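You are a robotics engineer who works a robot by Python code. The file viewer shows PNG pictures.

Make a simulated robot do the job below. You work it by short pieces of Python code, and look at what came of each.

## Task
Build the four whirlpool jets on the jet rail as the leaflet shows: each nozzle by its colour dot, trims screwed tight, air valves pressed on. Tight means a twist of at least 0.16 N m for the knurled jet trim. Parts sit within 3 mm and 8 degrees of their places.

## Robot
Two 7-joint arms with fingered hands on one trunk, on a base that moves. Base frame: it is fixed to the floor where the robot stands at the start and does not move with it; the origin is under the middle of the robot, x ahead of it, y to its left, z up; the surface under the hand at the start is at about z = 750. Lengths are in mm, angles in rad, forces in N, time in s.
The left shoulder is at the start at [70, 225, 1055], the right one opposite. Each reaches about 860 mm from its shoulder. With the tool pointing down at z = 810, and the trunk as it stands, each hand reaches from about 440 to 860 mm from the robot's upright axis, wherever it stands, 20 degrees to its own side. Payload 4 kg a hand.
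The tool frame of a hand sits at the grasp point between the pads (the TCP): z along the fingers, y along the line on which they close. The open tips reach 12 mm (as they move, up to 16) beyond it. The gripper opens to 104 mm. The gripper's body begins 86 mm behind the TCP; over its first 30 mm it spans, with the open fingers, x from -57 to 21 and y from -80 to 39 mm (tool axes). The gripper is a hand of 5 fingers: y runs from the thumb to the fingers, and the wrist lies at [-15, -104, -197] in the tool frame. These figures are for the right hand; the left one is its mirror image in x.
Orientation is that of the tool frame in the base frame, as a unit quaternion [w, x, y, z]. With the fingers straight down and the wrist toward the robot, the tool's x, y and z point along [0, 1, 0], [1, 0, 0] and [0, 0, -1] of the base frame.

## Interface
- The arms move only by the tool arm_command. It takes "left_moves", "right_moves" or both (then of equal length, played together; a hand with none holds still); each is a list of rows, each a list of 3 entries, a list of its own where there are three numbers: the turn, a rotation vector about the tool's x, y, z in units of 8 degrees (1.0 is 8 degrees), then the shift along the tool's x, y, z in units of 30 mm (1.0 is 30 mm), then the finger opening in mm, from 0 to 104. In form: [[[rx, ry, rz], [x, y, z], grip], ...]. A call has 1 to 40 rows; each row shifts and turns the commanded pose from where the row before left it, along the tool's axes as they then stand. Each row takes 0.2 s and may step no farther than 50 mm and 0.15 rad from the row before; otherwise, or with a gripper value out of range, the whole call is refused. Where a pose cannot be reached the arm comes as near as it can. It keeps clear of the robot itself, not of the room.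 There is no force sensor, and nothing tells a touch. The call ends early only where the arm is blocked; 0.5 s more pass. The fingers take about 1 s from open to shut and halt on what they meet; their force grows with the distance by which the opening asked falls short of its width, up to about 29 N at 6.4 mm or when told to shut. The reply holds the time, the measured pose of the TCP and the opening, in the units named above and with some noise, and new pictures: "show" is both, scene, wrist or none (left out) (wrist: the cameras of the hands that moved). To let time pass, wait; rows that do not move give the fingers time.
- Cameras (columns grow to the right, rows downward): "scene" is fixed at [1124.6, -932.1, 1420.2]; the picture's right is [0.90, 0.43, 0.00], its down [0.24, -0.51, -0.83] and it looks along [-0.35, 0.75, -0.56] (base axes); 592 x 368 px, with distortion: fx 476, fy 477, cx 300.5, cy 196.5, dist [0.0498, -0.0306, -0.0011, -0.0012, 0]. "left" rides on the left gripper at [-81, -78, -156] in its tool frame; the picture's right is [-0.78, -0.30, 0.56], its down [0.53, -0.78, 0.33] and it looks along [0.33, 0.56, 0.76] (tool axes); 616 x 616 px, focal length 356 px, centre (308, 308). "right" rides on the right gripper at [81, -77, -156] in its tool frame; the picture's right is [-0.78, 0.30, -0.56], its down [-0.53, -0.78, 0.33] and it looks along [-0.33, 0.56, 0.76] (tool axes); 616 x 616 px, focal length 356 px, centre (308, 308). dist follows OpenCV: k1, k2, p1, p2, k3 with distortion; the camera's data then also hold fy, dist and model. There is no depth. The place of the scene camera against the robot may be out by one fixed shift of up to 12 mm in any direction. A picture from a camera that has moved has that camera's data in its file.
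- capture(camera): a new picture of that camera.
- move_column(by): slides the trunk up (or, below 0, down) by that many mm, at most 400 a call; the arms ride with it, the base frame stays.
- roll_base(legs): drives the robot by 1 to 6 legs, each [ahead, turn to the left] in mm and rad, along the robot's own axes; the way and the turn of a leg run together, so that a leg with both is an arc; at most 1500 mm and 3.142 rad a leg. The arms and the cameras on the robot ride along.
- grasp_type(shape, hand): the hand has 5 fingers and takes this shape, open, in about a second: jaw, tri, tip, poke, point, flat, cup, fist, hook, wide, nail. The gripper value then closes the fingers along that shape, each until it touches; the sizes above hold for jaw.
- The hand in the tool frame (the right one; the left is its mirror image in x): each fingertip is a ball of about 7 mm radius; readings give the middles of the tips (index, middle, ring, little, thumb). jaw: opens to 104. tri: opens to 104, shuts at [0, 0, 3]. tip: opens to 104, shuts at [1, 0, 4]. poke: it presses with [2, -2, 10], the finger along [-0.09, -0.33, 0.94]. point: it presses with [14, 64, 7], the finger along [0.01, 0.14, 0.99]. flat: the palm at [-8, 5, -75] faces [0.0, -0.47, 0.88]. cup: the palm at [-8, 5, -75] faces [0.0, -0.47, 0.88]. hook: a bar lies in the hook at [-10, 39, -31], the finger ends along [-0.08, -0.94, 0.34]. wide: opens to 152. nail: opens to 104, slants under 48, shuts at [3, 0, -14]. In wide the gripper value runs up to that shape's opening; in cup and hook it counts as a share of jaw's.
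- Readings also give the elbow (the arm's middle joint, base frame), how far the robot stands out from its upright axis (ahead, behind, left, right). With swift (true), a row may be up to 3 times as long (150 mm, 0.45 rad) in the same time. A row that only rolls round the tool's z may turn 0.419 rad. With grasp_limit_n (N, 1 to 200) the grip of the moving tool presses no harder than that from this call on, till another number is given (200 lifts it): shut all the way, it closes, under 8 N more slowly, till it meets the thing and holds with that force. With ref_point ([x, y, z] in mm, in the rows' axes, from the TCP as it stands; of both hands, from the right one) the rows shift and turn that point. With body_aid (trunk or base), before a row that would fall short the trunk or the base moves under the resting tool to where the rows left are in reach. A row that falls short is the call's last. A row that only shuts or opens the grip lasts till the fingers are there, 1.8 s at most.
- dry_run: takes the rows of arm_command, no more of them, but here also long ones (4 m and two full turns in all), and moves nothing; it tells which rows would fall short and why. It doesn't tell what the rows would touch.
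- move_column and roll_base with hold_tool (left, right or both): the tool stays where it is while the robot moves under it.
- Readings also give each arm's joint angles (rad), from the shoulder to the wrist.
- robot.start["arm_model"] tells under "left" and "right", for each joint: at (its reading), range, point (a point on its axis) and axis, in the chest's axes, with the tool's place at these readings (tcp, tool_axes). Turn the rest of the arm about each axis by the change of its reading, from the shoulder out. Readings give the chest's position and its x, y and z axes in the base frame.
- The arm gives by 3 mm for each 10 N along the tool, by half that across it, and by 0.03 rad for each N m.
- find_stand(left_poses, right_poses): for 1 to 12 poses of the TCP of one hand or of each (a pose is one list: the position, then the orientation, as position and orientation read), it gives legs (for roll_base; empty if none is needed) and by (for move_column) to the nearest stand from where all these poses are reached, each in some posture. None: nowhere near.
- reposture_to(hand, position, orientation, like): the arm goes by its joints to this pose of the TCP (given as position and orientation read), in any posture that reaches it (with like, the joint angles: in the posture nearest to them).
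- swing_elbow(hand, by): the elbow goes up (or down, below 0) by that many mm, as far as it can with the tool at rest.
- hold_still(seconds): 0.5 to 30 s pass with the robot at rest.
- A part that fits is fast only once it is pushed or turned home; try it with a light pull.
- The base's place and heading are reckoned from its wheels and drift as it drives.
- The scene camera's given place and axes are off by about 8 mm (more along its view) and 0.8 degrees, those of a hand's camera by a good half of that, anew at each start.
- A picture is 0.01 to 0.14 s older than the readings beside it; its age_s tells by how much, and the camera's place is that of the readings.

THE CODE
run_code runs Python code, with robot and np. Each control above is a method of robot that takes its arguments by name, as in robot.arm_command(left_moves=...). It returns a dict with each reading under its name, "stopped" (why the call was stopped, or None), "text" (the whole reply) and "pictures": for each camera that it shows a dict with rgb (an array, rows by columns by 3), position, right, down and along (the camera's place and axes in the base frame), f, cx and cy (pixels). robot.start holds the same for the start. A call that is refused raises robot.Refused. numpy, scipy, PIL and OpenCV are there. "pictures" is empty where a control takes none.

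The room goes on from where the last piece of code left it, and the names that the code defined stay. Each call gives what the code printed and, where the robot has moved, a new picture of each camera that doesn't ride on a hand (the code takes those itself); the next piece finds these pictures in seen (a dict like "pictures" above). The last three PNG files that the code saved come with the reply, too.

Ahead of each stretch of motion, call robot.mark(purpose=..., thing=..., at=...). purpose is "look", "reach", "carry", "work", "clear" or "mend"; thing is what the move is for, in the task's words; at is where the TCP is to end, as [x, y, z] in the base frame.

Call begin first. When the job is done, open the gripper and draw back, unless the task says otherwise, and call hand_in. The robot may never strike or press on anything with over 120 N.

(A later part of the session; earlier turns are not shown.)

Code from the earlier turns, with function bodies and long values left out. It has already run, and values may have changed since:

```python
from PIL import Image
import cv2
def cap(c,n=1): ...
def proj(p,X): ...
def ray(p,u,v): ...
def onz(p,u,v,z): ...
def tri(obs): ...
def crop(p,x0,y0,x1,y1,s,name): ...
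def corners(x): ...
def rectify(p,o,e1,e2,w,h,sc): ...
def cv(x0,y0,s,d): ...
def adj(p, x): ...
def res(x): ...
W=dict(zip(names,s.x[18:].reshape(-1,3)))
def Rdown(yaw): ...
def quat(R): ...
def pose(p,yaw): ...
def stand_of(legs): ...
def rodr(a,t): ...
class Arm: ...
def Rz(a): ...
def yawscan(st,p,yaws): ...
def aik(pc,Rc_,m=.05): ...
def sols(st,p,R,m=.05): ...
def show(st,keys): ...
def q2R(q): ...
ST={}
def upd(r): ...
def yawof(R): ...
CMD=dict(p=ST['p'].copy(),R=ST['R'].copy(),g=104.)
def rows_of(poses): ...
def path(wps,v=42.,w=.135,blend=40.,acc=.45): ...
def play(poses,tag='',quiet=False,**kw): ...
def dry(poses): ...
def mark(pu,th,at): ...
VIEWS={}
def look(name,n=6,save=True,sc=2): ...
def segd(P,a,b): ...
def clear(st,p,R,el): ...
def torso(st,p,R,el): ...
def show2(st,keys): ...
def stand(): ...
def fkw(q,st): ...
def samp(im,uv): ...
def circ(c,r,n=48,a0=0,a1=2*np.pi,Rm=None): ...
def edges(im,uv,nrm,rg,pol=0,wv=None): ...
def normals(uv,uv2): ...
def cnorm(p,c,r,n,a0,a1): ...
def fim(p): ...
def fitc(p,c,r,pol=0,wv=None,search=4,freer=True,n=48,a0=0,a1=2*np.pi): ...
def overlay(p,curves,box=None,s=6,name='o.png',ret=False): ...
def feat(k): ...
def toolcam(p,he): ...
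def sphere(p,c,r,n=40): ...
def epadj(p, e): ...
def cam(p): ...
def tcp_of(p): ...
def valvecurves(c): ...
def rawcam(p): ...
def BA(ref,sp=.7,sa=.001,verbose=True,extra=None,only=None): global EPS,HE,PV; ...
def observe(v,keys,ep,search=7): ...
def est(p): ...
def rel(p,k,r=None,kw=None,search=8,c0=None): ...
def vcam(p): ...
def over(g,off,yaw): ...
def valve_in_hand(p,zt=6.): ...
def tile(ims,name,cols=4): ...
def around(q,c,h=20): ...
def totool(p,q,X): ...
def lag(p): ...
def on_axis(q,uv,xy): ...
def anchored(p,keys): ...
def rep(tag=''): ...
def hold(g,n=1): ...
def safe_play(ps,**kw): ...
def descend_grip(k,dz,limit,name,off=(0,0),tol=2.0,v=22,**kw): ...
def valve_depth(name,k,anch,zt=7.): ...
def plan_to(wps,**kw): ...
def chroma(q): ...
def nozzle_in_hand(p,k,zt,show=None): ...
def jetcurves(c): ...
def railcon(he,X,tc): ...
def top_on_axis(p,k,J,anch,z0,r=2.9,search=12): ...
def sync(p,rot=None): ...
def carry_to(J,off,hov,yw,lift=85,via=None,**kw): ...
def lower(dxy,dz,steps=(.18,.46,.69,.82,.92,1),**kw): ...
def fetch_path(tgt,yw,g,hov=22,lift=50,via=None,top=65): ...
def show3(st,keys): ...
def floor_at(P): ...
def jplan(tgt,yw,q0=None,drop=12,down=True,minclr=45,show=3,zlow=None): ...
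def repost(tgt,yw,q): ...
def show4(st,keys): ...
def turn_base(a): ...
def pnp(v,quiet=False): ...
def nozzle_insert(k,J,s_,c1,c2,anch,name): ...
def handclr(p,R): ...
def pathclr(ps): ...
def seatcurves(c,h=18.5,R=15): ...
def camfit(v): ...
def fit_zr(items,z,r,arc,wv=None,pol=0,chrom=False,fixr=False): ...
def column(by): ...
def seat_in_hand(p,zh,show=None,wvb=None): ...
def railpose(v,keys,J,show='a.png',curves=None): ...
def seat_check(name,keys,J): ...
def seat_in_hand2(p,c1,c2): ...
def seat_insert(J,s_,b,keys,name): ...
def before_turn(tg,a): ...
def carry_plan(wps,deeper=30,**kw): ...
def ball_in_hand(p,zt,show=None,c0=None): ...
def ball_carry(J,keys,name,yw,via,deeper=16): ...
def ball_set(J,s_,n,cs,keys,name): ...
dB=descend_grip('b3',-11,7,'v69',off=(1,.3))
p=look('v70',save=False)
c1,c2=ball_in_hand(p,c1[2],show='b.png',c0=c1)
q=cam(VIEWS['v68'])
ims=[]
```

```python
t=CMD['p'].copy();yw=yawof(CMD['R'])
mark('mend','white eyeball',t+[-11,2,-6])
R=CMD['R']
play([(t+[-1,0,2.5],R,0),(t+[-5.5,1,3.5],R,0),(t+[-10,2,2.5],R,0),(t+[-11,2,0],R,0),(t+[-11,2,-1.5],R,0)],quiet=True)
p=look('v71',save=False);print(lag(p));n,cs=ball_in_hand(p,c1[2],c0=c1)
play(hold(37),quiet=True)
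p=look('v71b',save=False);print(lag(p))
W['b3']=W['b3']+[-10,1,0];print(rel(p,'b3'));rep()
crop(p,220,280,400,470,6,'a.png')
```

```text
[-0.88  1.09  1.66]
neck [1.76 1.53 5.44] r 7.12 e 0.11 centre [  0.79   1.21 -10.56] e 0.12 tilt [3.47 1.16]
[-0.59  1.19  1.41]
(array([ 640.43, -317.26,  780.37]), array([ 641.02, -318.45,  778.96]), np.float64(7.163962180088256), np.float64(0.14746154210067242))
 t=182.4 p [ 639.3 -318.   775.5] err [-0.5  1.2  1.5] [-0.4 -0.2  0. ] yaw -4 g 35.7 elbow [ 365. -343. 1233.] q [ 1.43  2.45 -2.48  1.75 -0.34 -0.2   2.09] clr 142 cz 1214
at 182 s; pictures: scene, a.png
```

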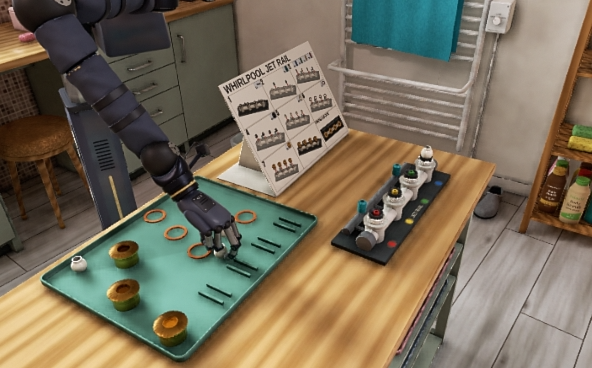

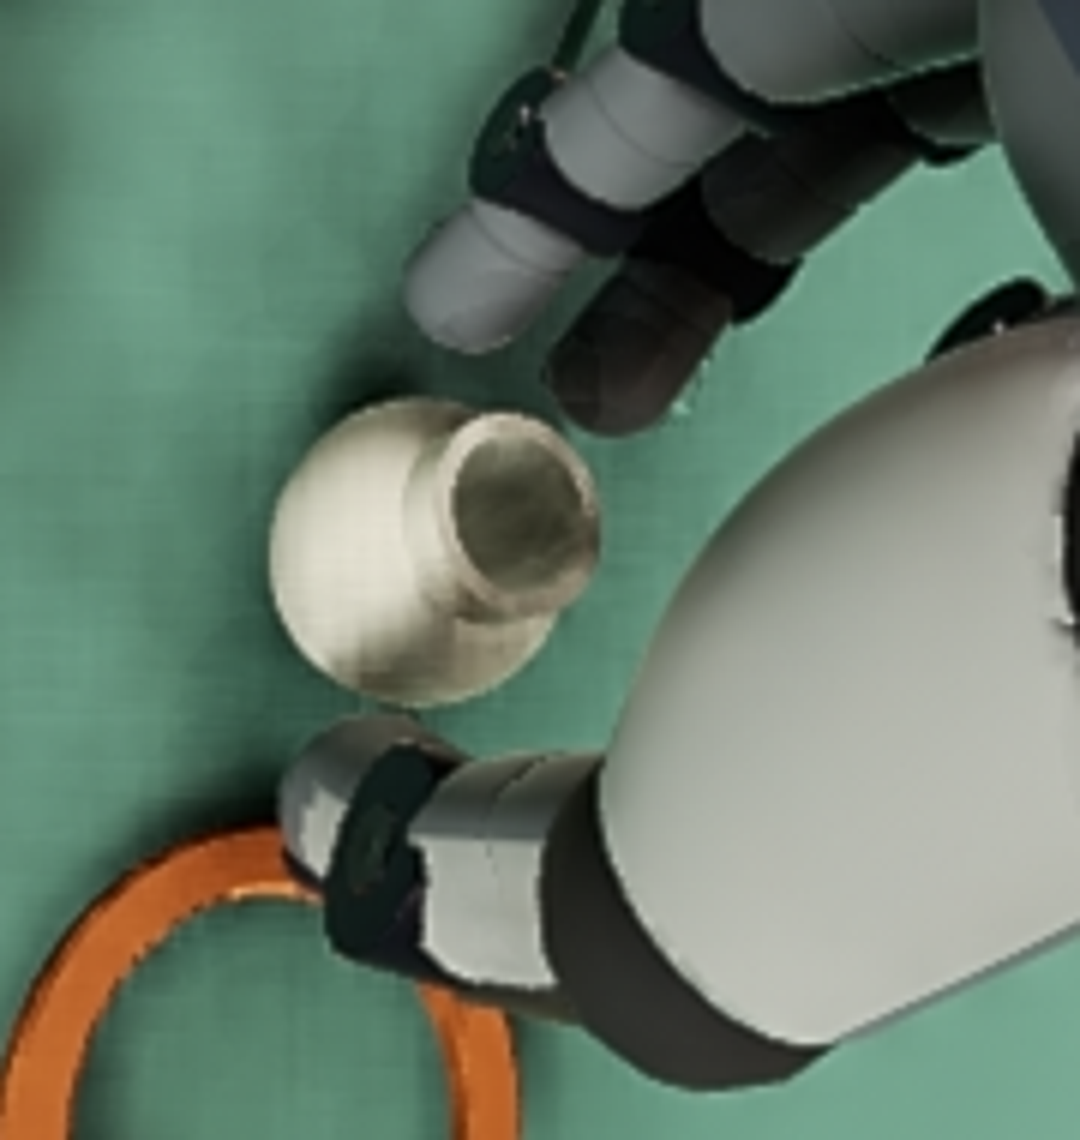

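```python
c,g,r,e=rel(p,'b3');yw=yawof(CMD['R']);t=g+[0,0,-10.3]-Rz(yw)@[.7,.3,0];t0=CMD['p'].copy()
play([(t0+(t-t0)*s,CMD['R'],37) for s in (.6,1)],quiet=True)
p=look('v72a',save=False);c,g2,r,e=rel(p,'b3');dB=Rz(-yw)@(g2-CMD['p']);print(dB,lag(p))
assert np.linalg.norm(dB[:2]-[.7,.3])<2 and dB[2]>8.5
play(hold(0),grasp_limit_n=7);print(ST['r']['right_fingertips'])
p=look('v72b',save=False);c1,c2=ball_in_hand(p,dB[2],show='b.png')
```

```text
[0.85 1.02 9.4 ] [-0.95  0.77  2.31]
 t=184.3 p [ 639.8 -317.1  770.5] err [-0.5  1.6  1.8] [-0.4 -0.2  0. ] yaw -4 g 22.3 elbow [ 368. -344. 1229.] q [ 1.45  2.45 -2.49  1.73 -0.34 -0.2   2.09] clr 140 cz 1214 
[[9.5, 16.0, 3.4], [-8.5, 16.2, 3.7], [-25.0, -7.7, -55.6], [-35.5, -7.7, -62.0], [0.2, -21.1, 3.0]]
neck [ 0.8  -0.21  9.4 ] r 7.30 e 0.13 centre [ 0.11 -0.4  -6.6 ] e 0.14 tilt [2.49 0.68]
at 184 s; pictures: scene, b.png
```

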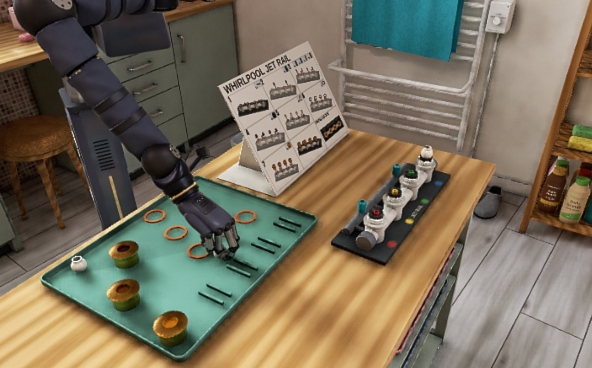

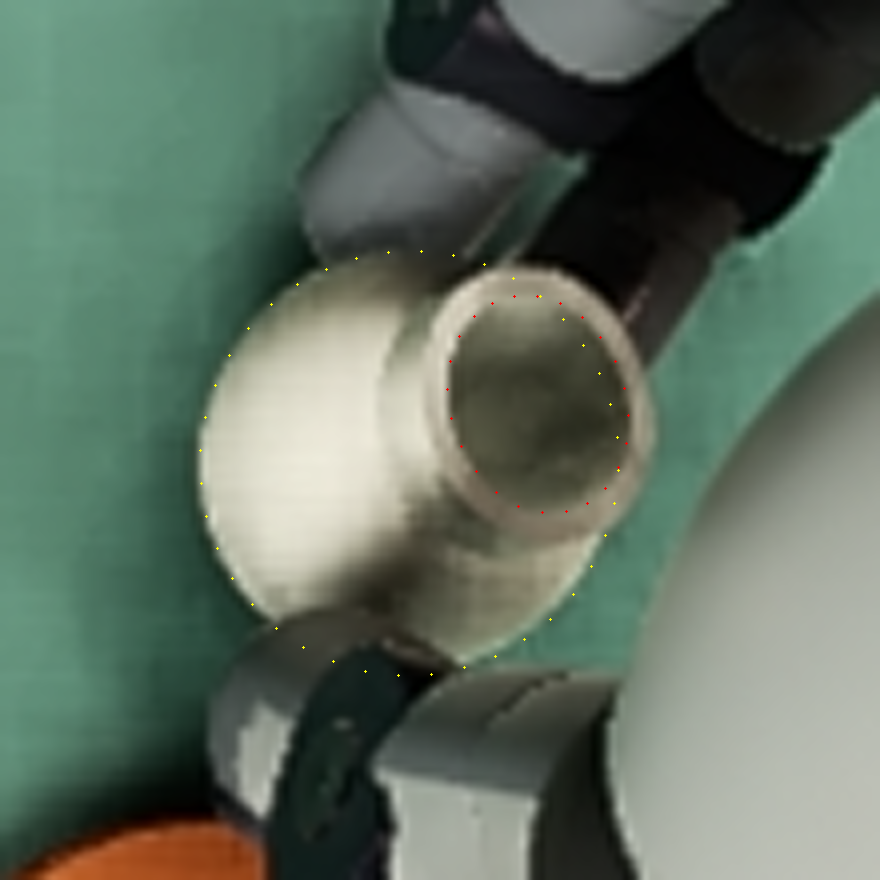

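```python
s_,n,cs=ball_carry('J3','V2','v73',.1,[([830,-110,878],.05,0)])
```

```text
t=187.9 p [948.4  53.5 855.5] err [0.1 0.7 0.1] [-0.2 -0.4 -0.1] yaw 6 g 18.5 elbow [ 603. -160. 1107.] q [ 0.19  1.24 -0.26  1.23  0.8  -0.92  0.83] clr 88 cz 1214 
[-0.15  0.85 -0.33]
neck [ 1.16 -1.06  9.4 ] r 7.39 e 0.09 centre [ 0.48 -1.35 -6.6 ] e 0.16 tilt [2.44 1.03]
v73  V2(-0.4,-0.5 r4.44 e0.10)
pnp shift [0.44 0.52 0.  ] res px [-0. -0.]
J3 in tool [ -0.56  -1.6  -34.28]
at 188 s; pictures: scene, b.png
```

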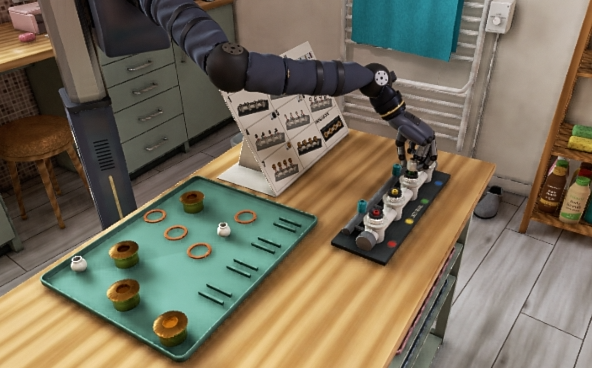

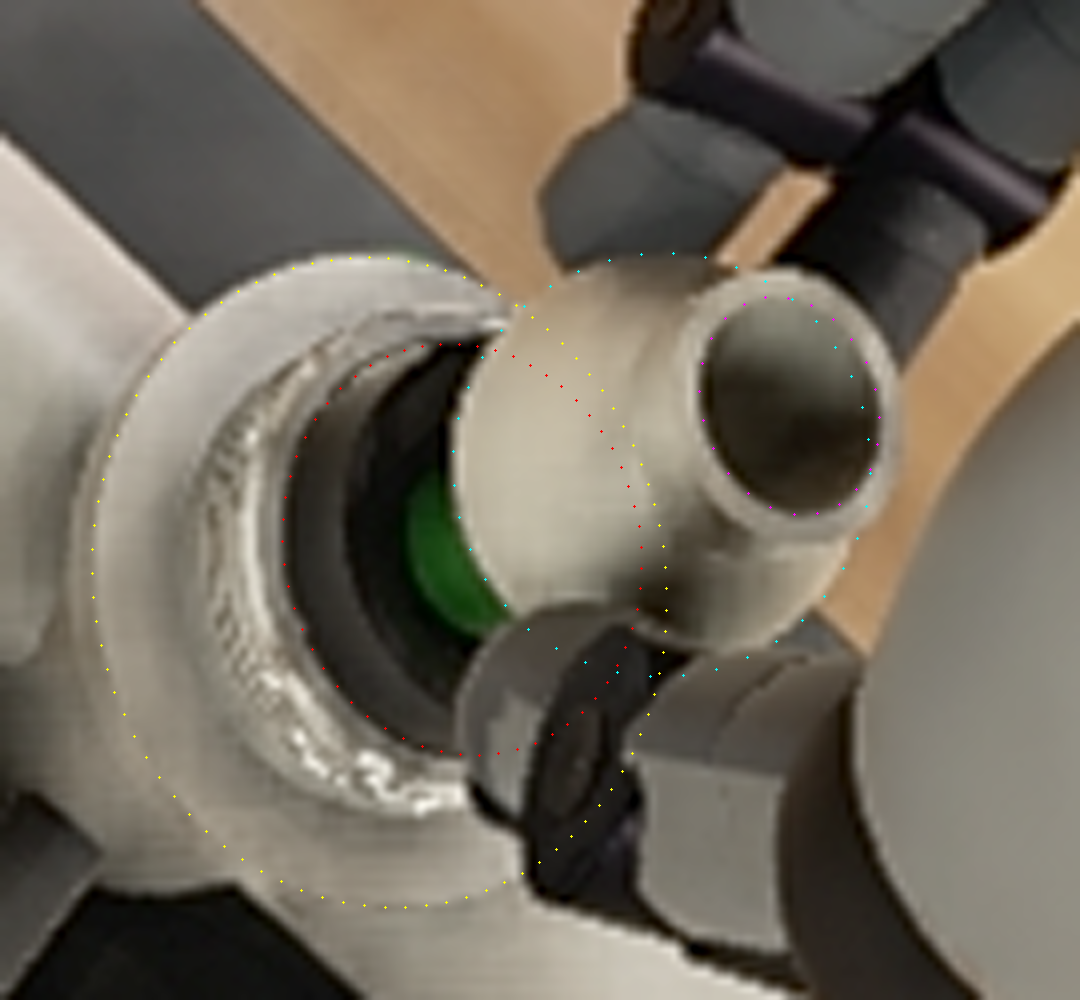

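```python
print(ST['r']['right_fingertips'])
p=ball_set('J3',s_,n,cs,'V2','v74')
```

```text
[[8.7, 14.6, 3.5], [-9.9, 14.6, 3.8], [-25.2, -4.8, -63.9], [-36.7, -6.1, -69.8], [-1.5, -19.8, 2.9]]
 t=189.2 p [948.3  54.9 843.2] err [0.8 2.4 1.3] [-0.3 -0.2 -0.2] yaw 6 g 19.2 elbow [ 604. -154. 1102.] q [ 0.2   1.22 -0.27  1.21  0.79 -0.9   0.82] clr 83 cz 1214 
lag change [0.85 0.4  1.59]
neck [ 1.43 -0.71  9.4 ] r 7.40 e 0.09 centre [ 0.55 -1.01 -6.6 ] e 0.16 tilt [3.13 1.07]
v74a  V2(-0.2,0.4 r4.47 e0.11)
pnp shift [ 0.21 -0.37  0.01] res px [0. 0.]
J3 in tool [ -0.07  -0.88 -22.4 ]
bottom over rim 4.794434755750757
v74b  V2(0.1,-1.4 r4.44 e0.07)
pnp shift [-0.12  1.34 -0.01] res px [-0. -0.]
J3 in tool [ -0.    -1.05 -22.2 ]
neck [ 1.32 -2.28  8.2 ] r 7.37 e 0.08 centre [ 0.62 -1.53 -7.8 ] e 0.08 tilt [ 2.53 -2.68]
neck off axis [ 1.33 -1.23] centre off axis [ 0.62 -0.48]
at 191 s; pictures: scene, b.png
```

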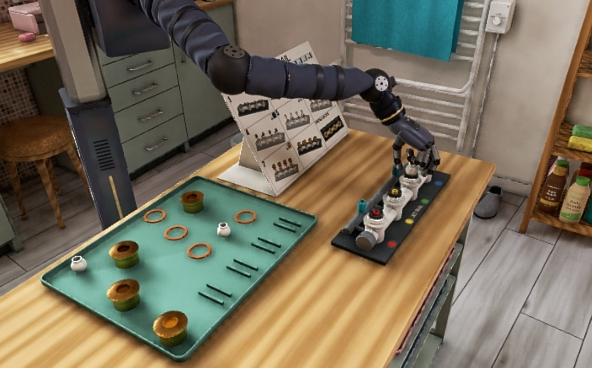

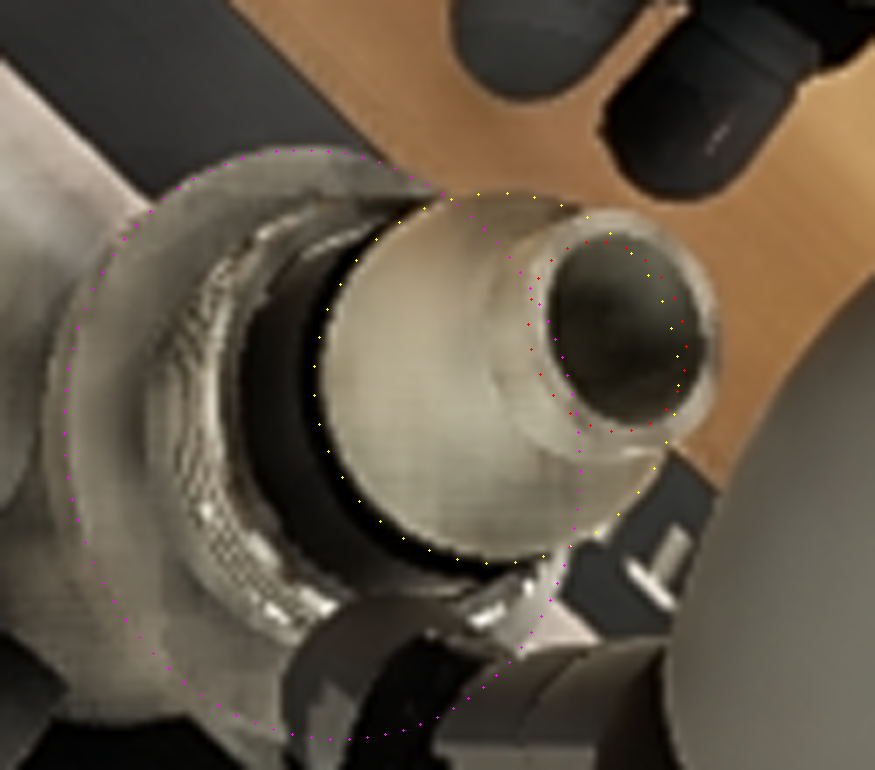

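```python
sync(p)
t=CMD['p'].copy();yw=yawof(CMD['R']);s=W['b2'];y_=-.1
mark('reach','white eyeball',s+[0,0,-11])
ps=carry_plan([(t+[0,0,46],yw,42),([790,-100,888],0,42),(s+[8,6,50],y_,42),(s+[0,0,20],y_,42)],blend=35)
print(len(ps),pathclr(ps))
assert pathclr(ps)>25
play(ps);p=look('v75',save=False);print(rel(p,'b2'),lag(p))
assert rel(p,'b2')[3]<.25 and np.linalg.norm(rel(p,'b2')[0]-s)<5
dB=descend_grip('b2',-11,7,'v76',off=(.8,.3))
c1,c2=ball_in_hand(VIEWS['v76b'],dB[2],show='b.png')
```

```text
14 71.80995131322088
 t=194.2 p [ 606.  -254.1  801.5] err [-1.2 -0.6  1.1] [-0.3 -0.1 -0. ] yaw -6 g 42.6 elbow [ 434. -318. 1295.] q [ 1.09  2.27 -2.47  2.05 -0.56 -0.56  2.58] clr 77 cz 1215 
(array([ 608.18, -254.47,  780.43]), array([ 609.23, -254.55,  779.68]), np.float64(7.244603726323525), np.float64(0.08419407417381869)) [-1.05  0.08  0.75]
part in tool frame [ 1.58 -0.51 11.05] r 7.20 e 0.11 lag [-4.03  1.55  0.7 ]
 t=197.9 p [ 606.5 -252.6  769.3] err [-1.9  2.2  0.6] [-0.3 -0.1 -0.2] yaw -6 g 19.6 elbow [ 352. -346. 1225.] q [ 1.48  2.49 -2.54  1.97 -0.22 -0.45  1.95] clr 74 cz 1218 
[[9.4, 14.9, 3.0], [-7.8, 15.4, 3.4], [-25.3, -7.1, -63.5], [-36.0, -7.4, -67.9], [0.6, -21.6, 2.6]]
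neck [-0.31 -0.68 11.05] r 7.23 e 0.10 centre [-0.81 -0.66 -4.95] e 0.15 tilt [ 1.77 -0.09]
at 198 s; pictures: scene, a.png, b.png
```

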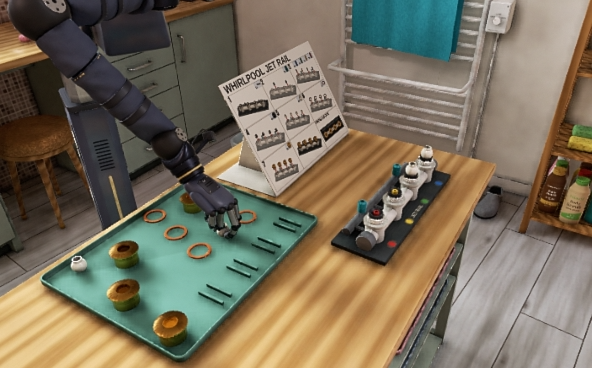

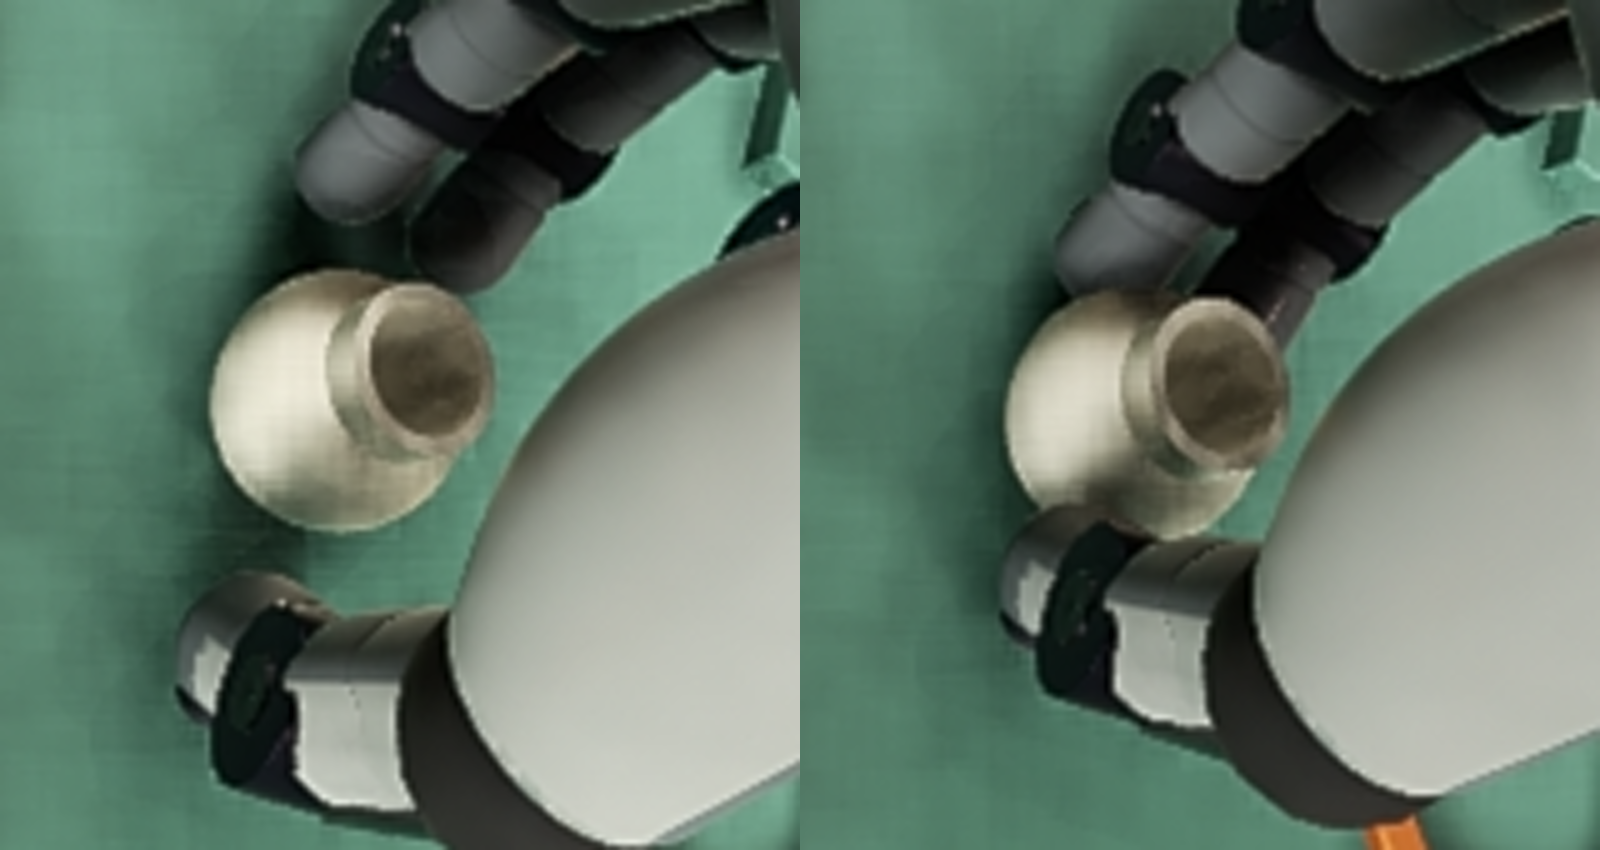

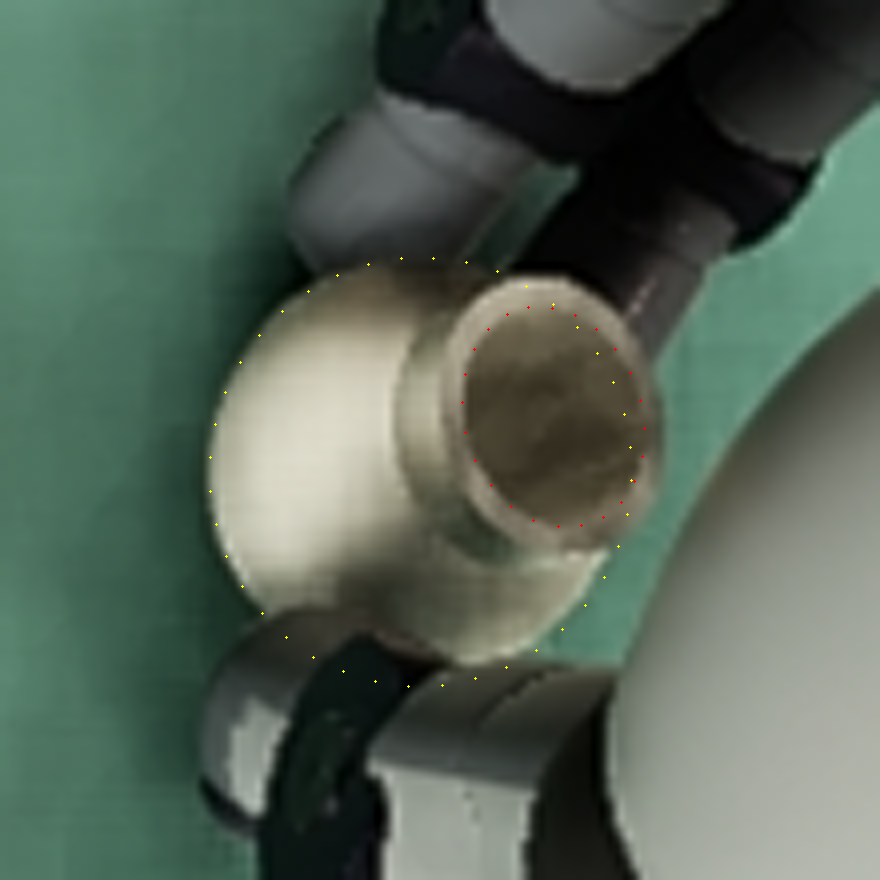

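```python
s_,n,cs=ball_carry('J2','V1','v77',0.,[([800,-140,878],-.03,0)])
```

```text
t=201.1 p [934.7 -40.7 853.6] err [-0.7  1.4 -0.2] [-0.2 -0.2  0. ] yaw 0 g 20.2 elbow [ 609. -194. 1215.] q [ 0.26  1.61 -0.87  1.31  1.05 -0.56  1.18] clr 155 cz 1215 
[-1.42  1.46 -0.54]
neck [ 0.67 -0.96 11.05] r 7.25 e 0.08 centre [-0.29 -0.83 -4.95] e 0.25 tilt [ 3.44 -0.44]
v77  V1(-0.3,-1.0 r4.38 e0.08)
pnp shift [ 0.31  0.98 -0.06] res px [-0. -0.]
J2 in tool [  0.2   -3.04 -32.36]
at 201 s; pictures: scene, b.png
```

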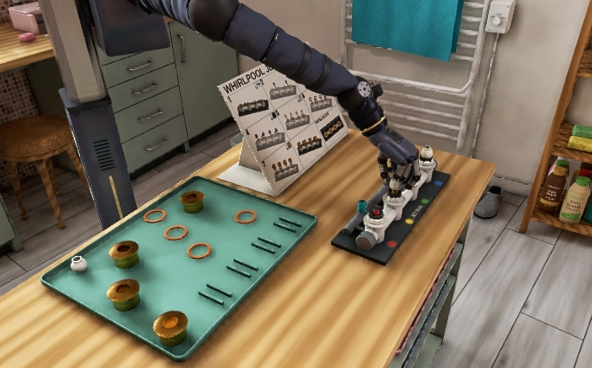

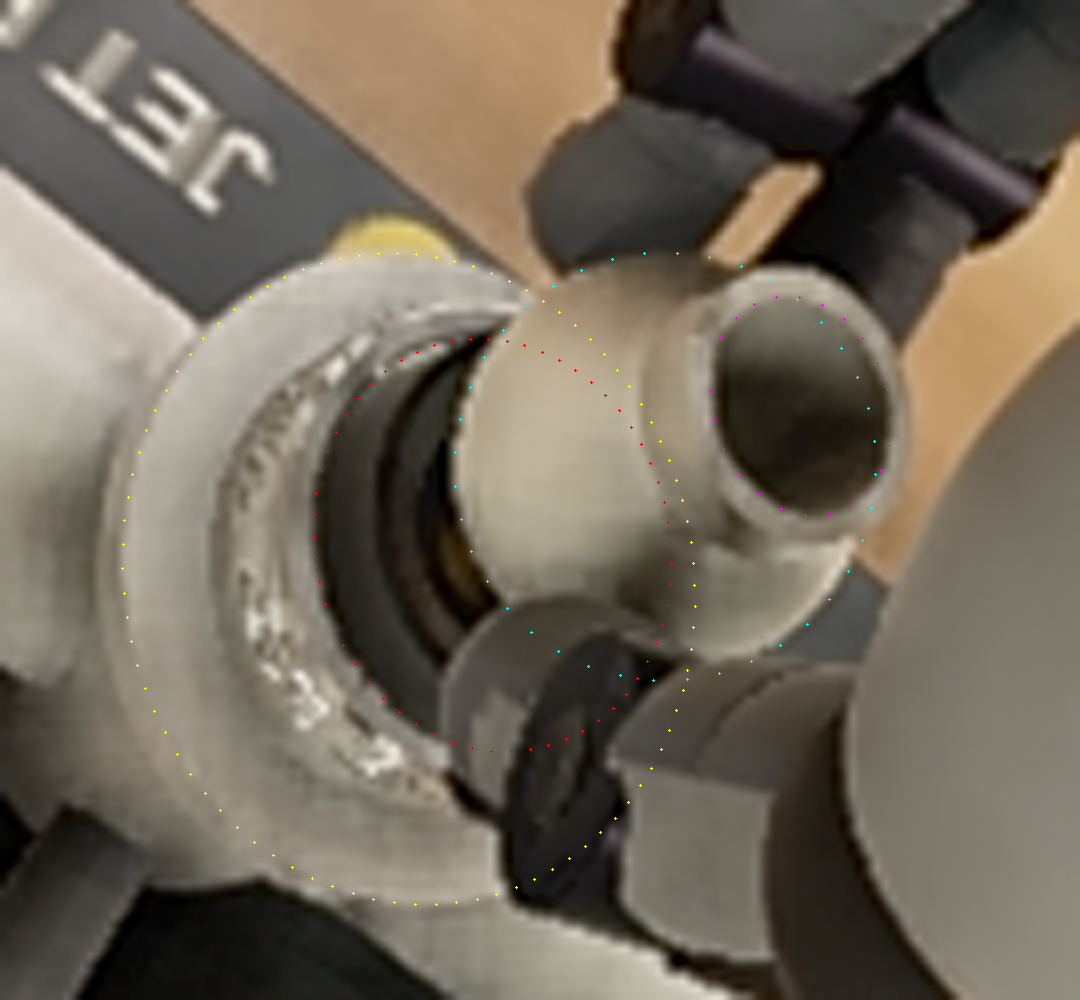

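```python
for v,z in (('v76a',11.05),('v72a',9.4),('v69a',5.44)):
    ball_in_hand(VIEWS[v],z)
```

```text
neck [ 1.6  -0.56 11.05] r 7.18 e 0.10 centre [ 1.3  -0.45 -4.95] e 0.17 tilt [ 1.08 -0.38]
neck [0.96 1.02 9.4 ] r 7.16 e 0.18 centre [ 0.39  1.06 -6.6 ] e 0.09 tilt [ 2.05 -0.16]
neck [1.6  0.21 5.44] r 7.25 e 0.12 centre [  0.92   0.54 -10.56] e 0.07 tilt [ 2.46 -1.2 ]
at 201 s; pictures: none, as the robot has not moved
```

```python
p=ball_set('J2',s_,n,cs,'V1','v78')
```

```text
t=202.3 p [935.  -41.9 842.4] err [-1.1  2.3  1.8] [-0.2 -0.4  0. ] yaw 0 g 20.0 elbow [ 608. -189. 1208.] q [ 0.25  1.58 -0.87  1.29  1.03 -0.55  1.18] clr 152 cz 1215 
lag change [-0.04  0.31  1.72]
neck [ 0.58 -1.39 11.05] r 7.26 e 0.07 centre [-0.12 -1.07 -4.95] e 0.15 tilt [ 2.52 -1.14]
v78a  V1(-0.7,-0.8 r4.39 e0.07)
pnp shift [ 0.69  0.77 -0.04] res px [-0. -0.]
J2 in tool [ -0.88  -1.02 -20.87]
bottom over rim 4.919102591506004
v78b  V1(-0.5,-0.9 r4.41 e0.08)
pnp shift [ 0.45  0.85 -0.05] res px [-0. -0.]
J2 in tool [ -0.87  -1.31 -20.1 ]
neck [ 1.18 -2.47 10.3 ] r 7.38 e 0.09 centre [ 0.53 -1.78 -5.7 ] e 0.11 tilt [ 2.33 -2.48]
neck off axis [ 2.05 -1.16] centre off axis [ 1.4  -0.47]
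at 204 s; pictures: scene, b.png
```

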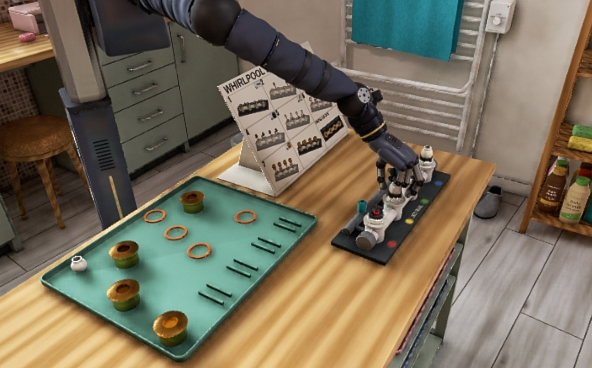

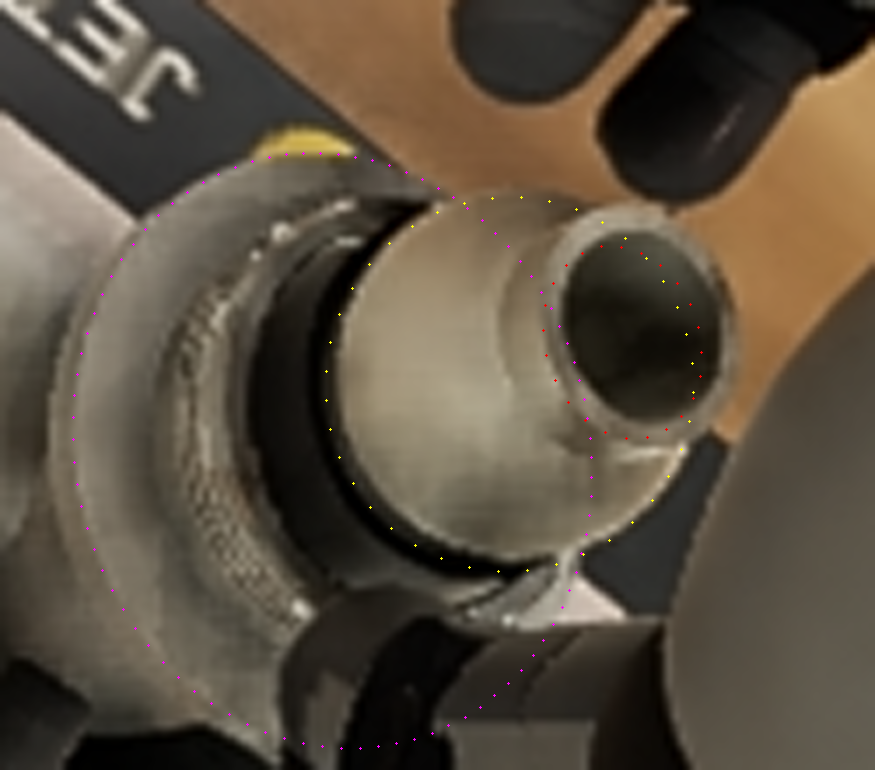

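```python
sync(p)
a=-.46
t=CMD['p'].copy();yw=yawof(CMD['R']);s=W['b4']
B=lambda x:before_turn(x,a)
w1=[(t+[0,0,46],yw,42),([800,-110,888],-.2,42),(B([440,-440,868]),-1.15-a,42)]
w2=[(B(s+[4,3,50]),-1.3-a,42),(B(s+[0,0,20]),-1.3-a,42),(B(s+[0,0,-11]),-1.3-a,42)]
w3=[(B(s+[0,0,70]),-1.3-a,42),(B([700,-330,878]),-.6-a,42),(B(W['J1']+[-8,-5,55]),-.15-a,42),(B(W['J1']+[0,0,18]),-.15-a,42)]
ps=path(w1+w2+w3,blend=20,v=48,w=.148);print(len(ps));print(robot.dry_run(right_moves=rows_of(ps[:40]))['text'])
print(pathclr(path(w1,blend=35)))
```

```text
27
every row is in reach
right fingertips at the last pose, as now bent (base frame): [[945.0, 264.0, 833.0], [951.0, 248.0, 833.0], [922.0, 221.0, 893.0], [925.0, 209.0, 900.0], [894.0, 238.0, 834.0]]
92.57964166924201
at 204 s; pictures: scene
```

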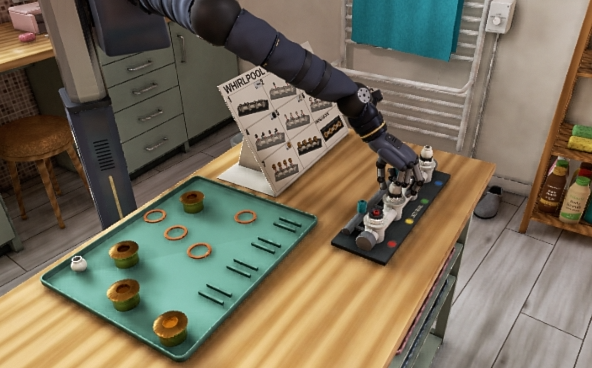

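```python
mark('reach','white eyeball',s+[0,0,-11])
ps=plan_to(w1,blend=35);play(ps)
assert ST['r']['chest position'][2]>1200
turn_base(a)
ps=carry_plan([(s+[4,3,50],-1.3,42),(s+[0,0,20],-1.3,42)],blend=25)
play(ps);p=look('v79');print(rel(p,'b4'),lag(p))
```

```text
t=206.6 p [ 624.9 -238.1  865.3] err [-0.1 -0.3 -2.7] [-0.4 -0.2  0.1] yaw -39 g 40.6 elbow [ 490. -265. 1357.] q [ 0.63  2.21 -1.97  2.27  0.2  -0.84  2.7 ] clr 92 cz 1215 
base [102.3, 52.6, 0.504]
 t=208.7 p [ 440.  -440.8  866.9] err [-0.   0.   0.4] [-0.5  0.   0.1] yaw -66 g 40.6 elbow [ 306. -409. 1357.] q [ 0.63  2.21 -1.97  2.27  0.2  -0.84  2.7 ] clr 252 cz 1216 
 t=209.9 p [ 399.8 -470.3  798.8] err [ 0.5 -1.8 -1.6] [-0.5 -0.1 -0.1] yaw -75 g 40.6 elbow [ 313. -429. 1298.] q [ 0.87  2.06 -2.32  2.1   0.11 -0.88  2.89] clr 253 cz 1217 
(array([ 398.9 , -468.03,  780.37]), array([ 398.4 , -467.32,  781.27]), np.float64(7.141934787822348), np.float64(0.08806495130933237)) [ 0.5  -0.72 -0.9 ]
at 210 s; pictures: scene, w.png
```

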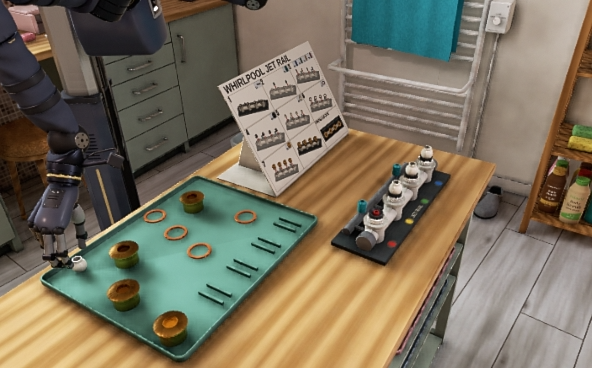

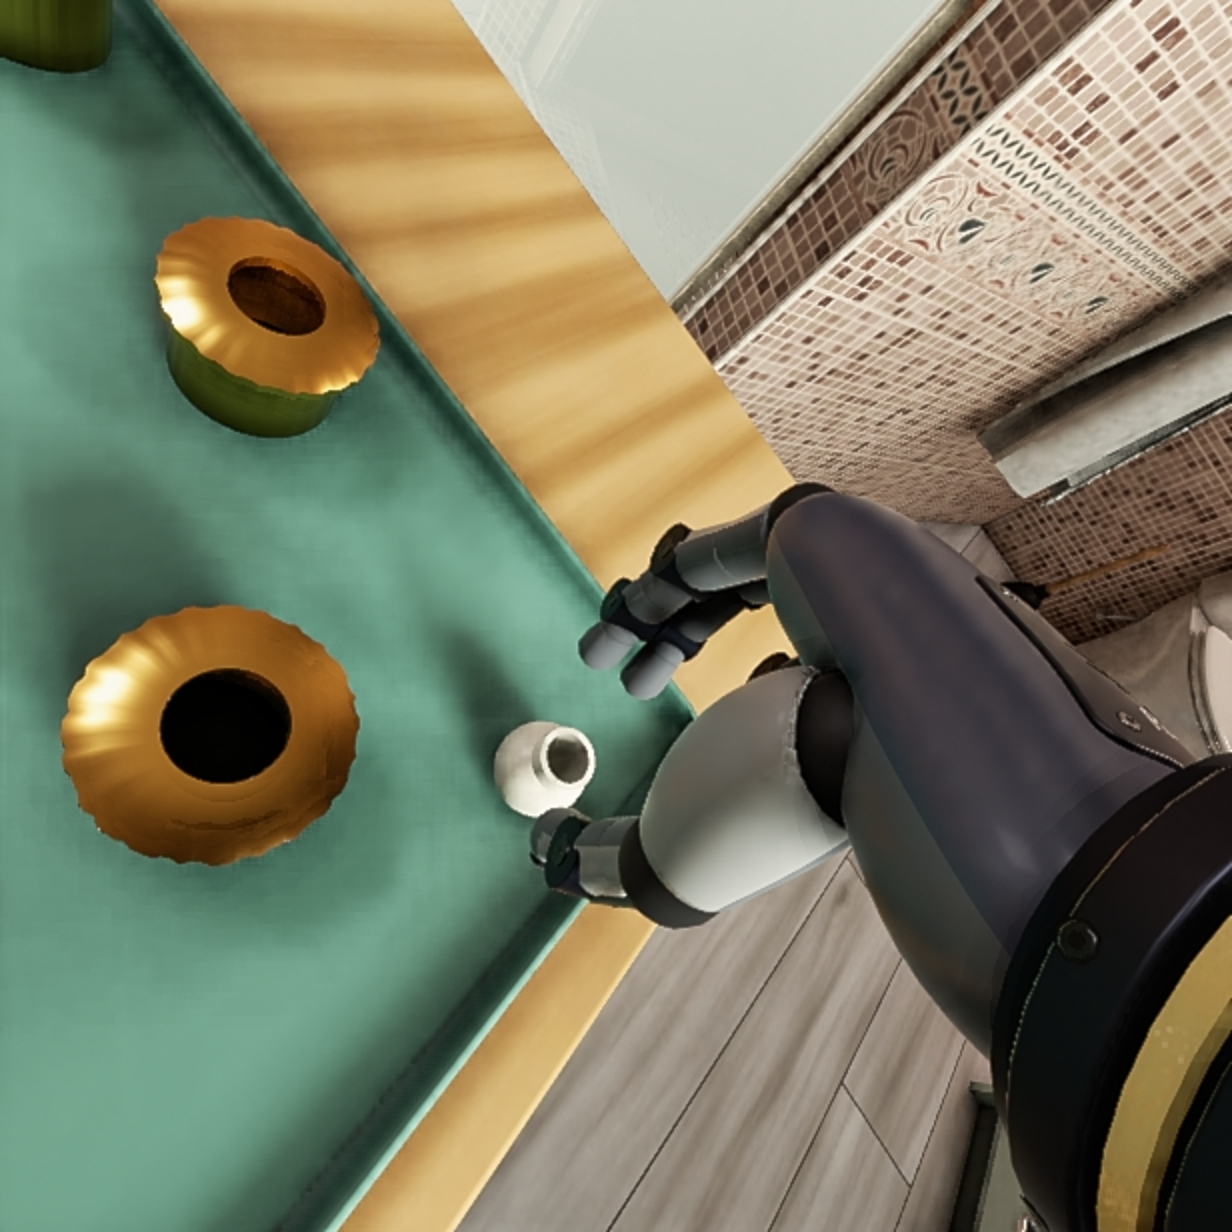

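```python
q=cam(p)
im=rectify(q,np.array([460,-400,765.]),np.array([0,-1,0.]),np.array([-1,0,0.]),140,110,7).copy()
c=rel(p,'b4')[0];yw=-1.3
for X,Y in ((28,9.3),(28,-9),(-28,0),(0,0)):
    w=c+Rz(yw)@[X-.8,Y-.3,0];cv2.circle(im,(int((-400-w[1])*7),int((460-w[0])*7)),int(7.5*7),(255,0,0),1)
Image.fromarray(im).save('a.png')
```

```text
at 210 s; pictures: a.png
```

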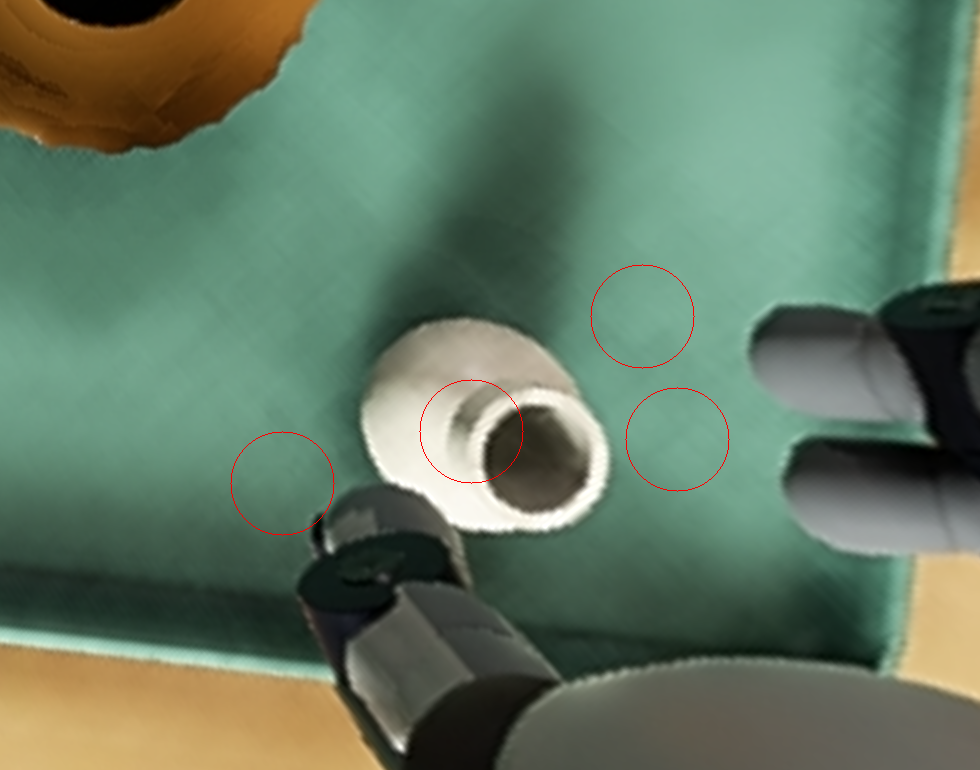

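```python
dB=descend_grip('b4',-11,7,'v80',off=(.8,.3))
c1,c2=ball_in_hand(VIEWS['v80b'],dB[2],show='b.png')
assert dB[2]>9 and np.linalg.norm(c2[:2])<3 and np.linalg.norm((c1-c2)[:2])<1.3
s_,n,cs=ball_carry('J1','V1','v81',-.15,[([700,-330,878],-.6,0)])
```

```text
part in tool frame [ 0.68  0.46 10.78] r 7.19 e 0.09 lag [ 1.11 -1.08 -0.68]
 t=212.3 p [ 399.9 -468.2  769.7] err [ 2.  -1.6 -0.6] [-0.5  0.1 -0.1] yaw -75 g 20.4 elbow [ 333. -428. 1268.] q [ 0.95  1.96 -2.44  2.04  0.07 -0.9   2.98] clr 253 cz 1217 
[[8.5, 15.6, 4.0], [-9.7, 16.0, 4.0], [-24.9, -7.0, -56.9], [-35.9, -8.3, -64.3], [0.1, -19.1, 3.1]]
neck [ 0.94  0.35 10.78] r 7.18 e 0.12 centre [ 0.35  0.13 -5.22] e 0.14 tilt [2.14 0.79]
 t=216.5 p [ 921.  -138.8  851.5] err [ 0.6 -0.8 -2.7] [-0.6  0.   0.1] yaw -9 g 20.6 elbow [ 542. -273. 1117.] q [ 0.98  1.02 -1.13  1.08  0.83 -0.9   0.9 ] clr 163 cz 1214 
[-0.33 -0.84 -2.26]
neck [ 1.24  0.09 10.78] r 7.29 e 0.11 centre [ 0.39 -0.03 -5.22] e 0.11 tilt [3.04 0.43]
v81  V1(-0.6,0.9 r4.41 e0.08)
pnp shift [ 0.62 -0.83  0.02] res px [ 0. -0.]
J1 in tool [ -0.18   2.11 -30.96]
at 217 s; pictures: scene, a.png, b.png
```

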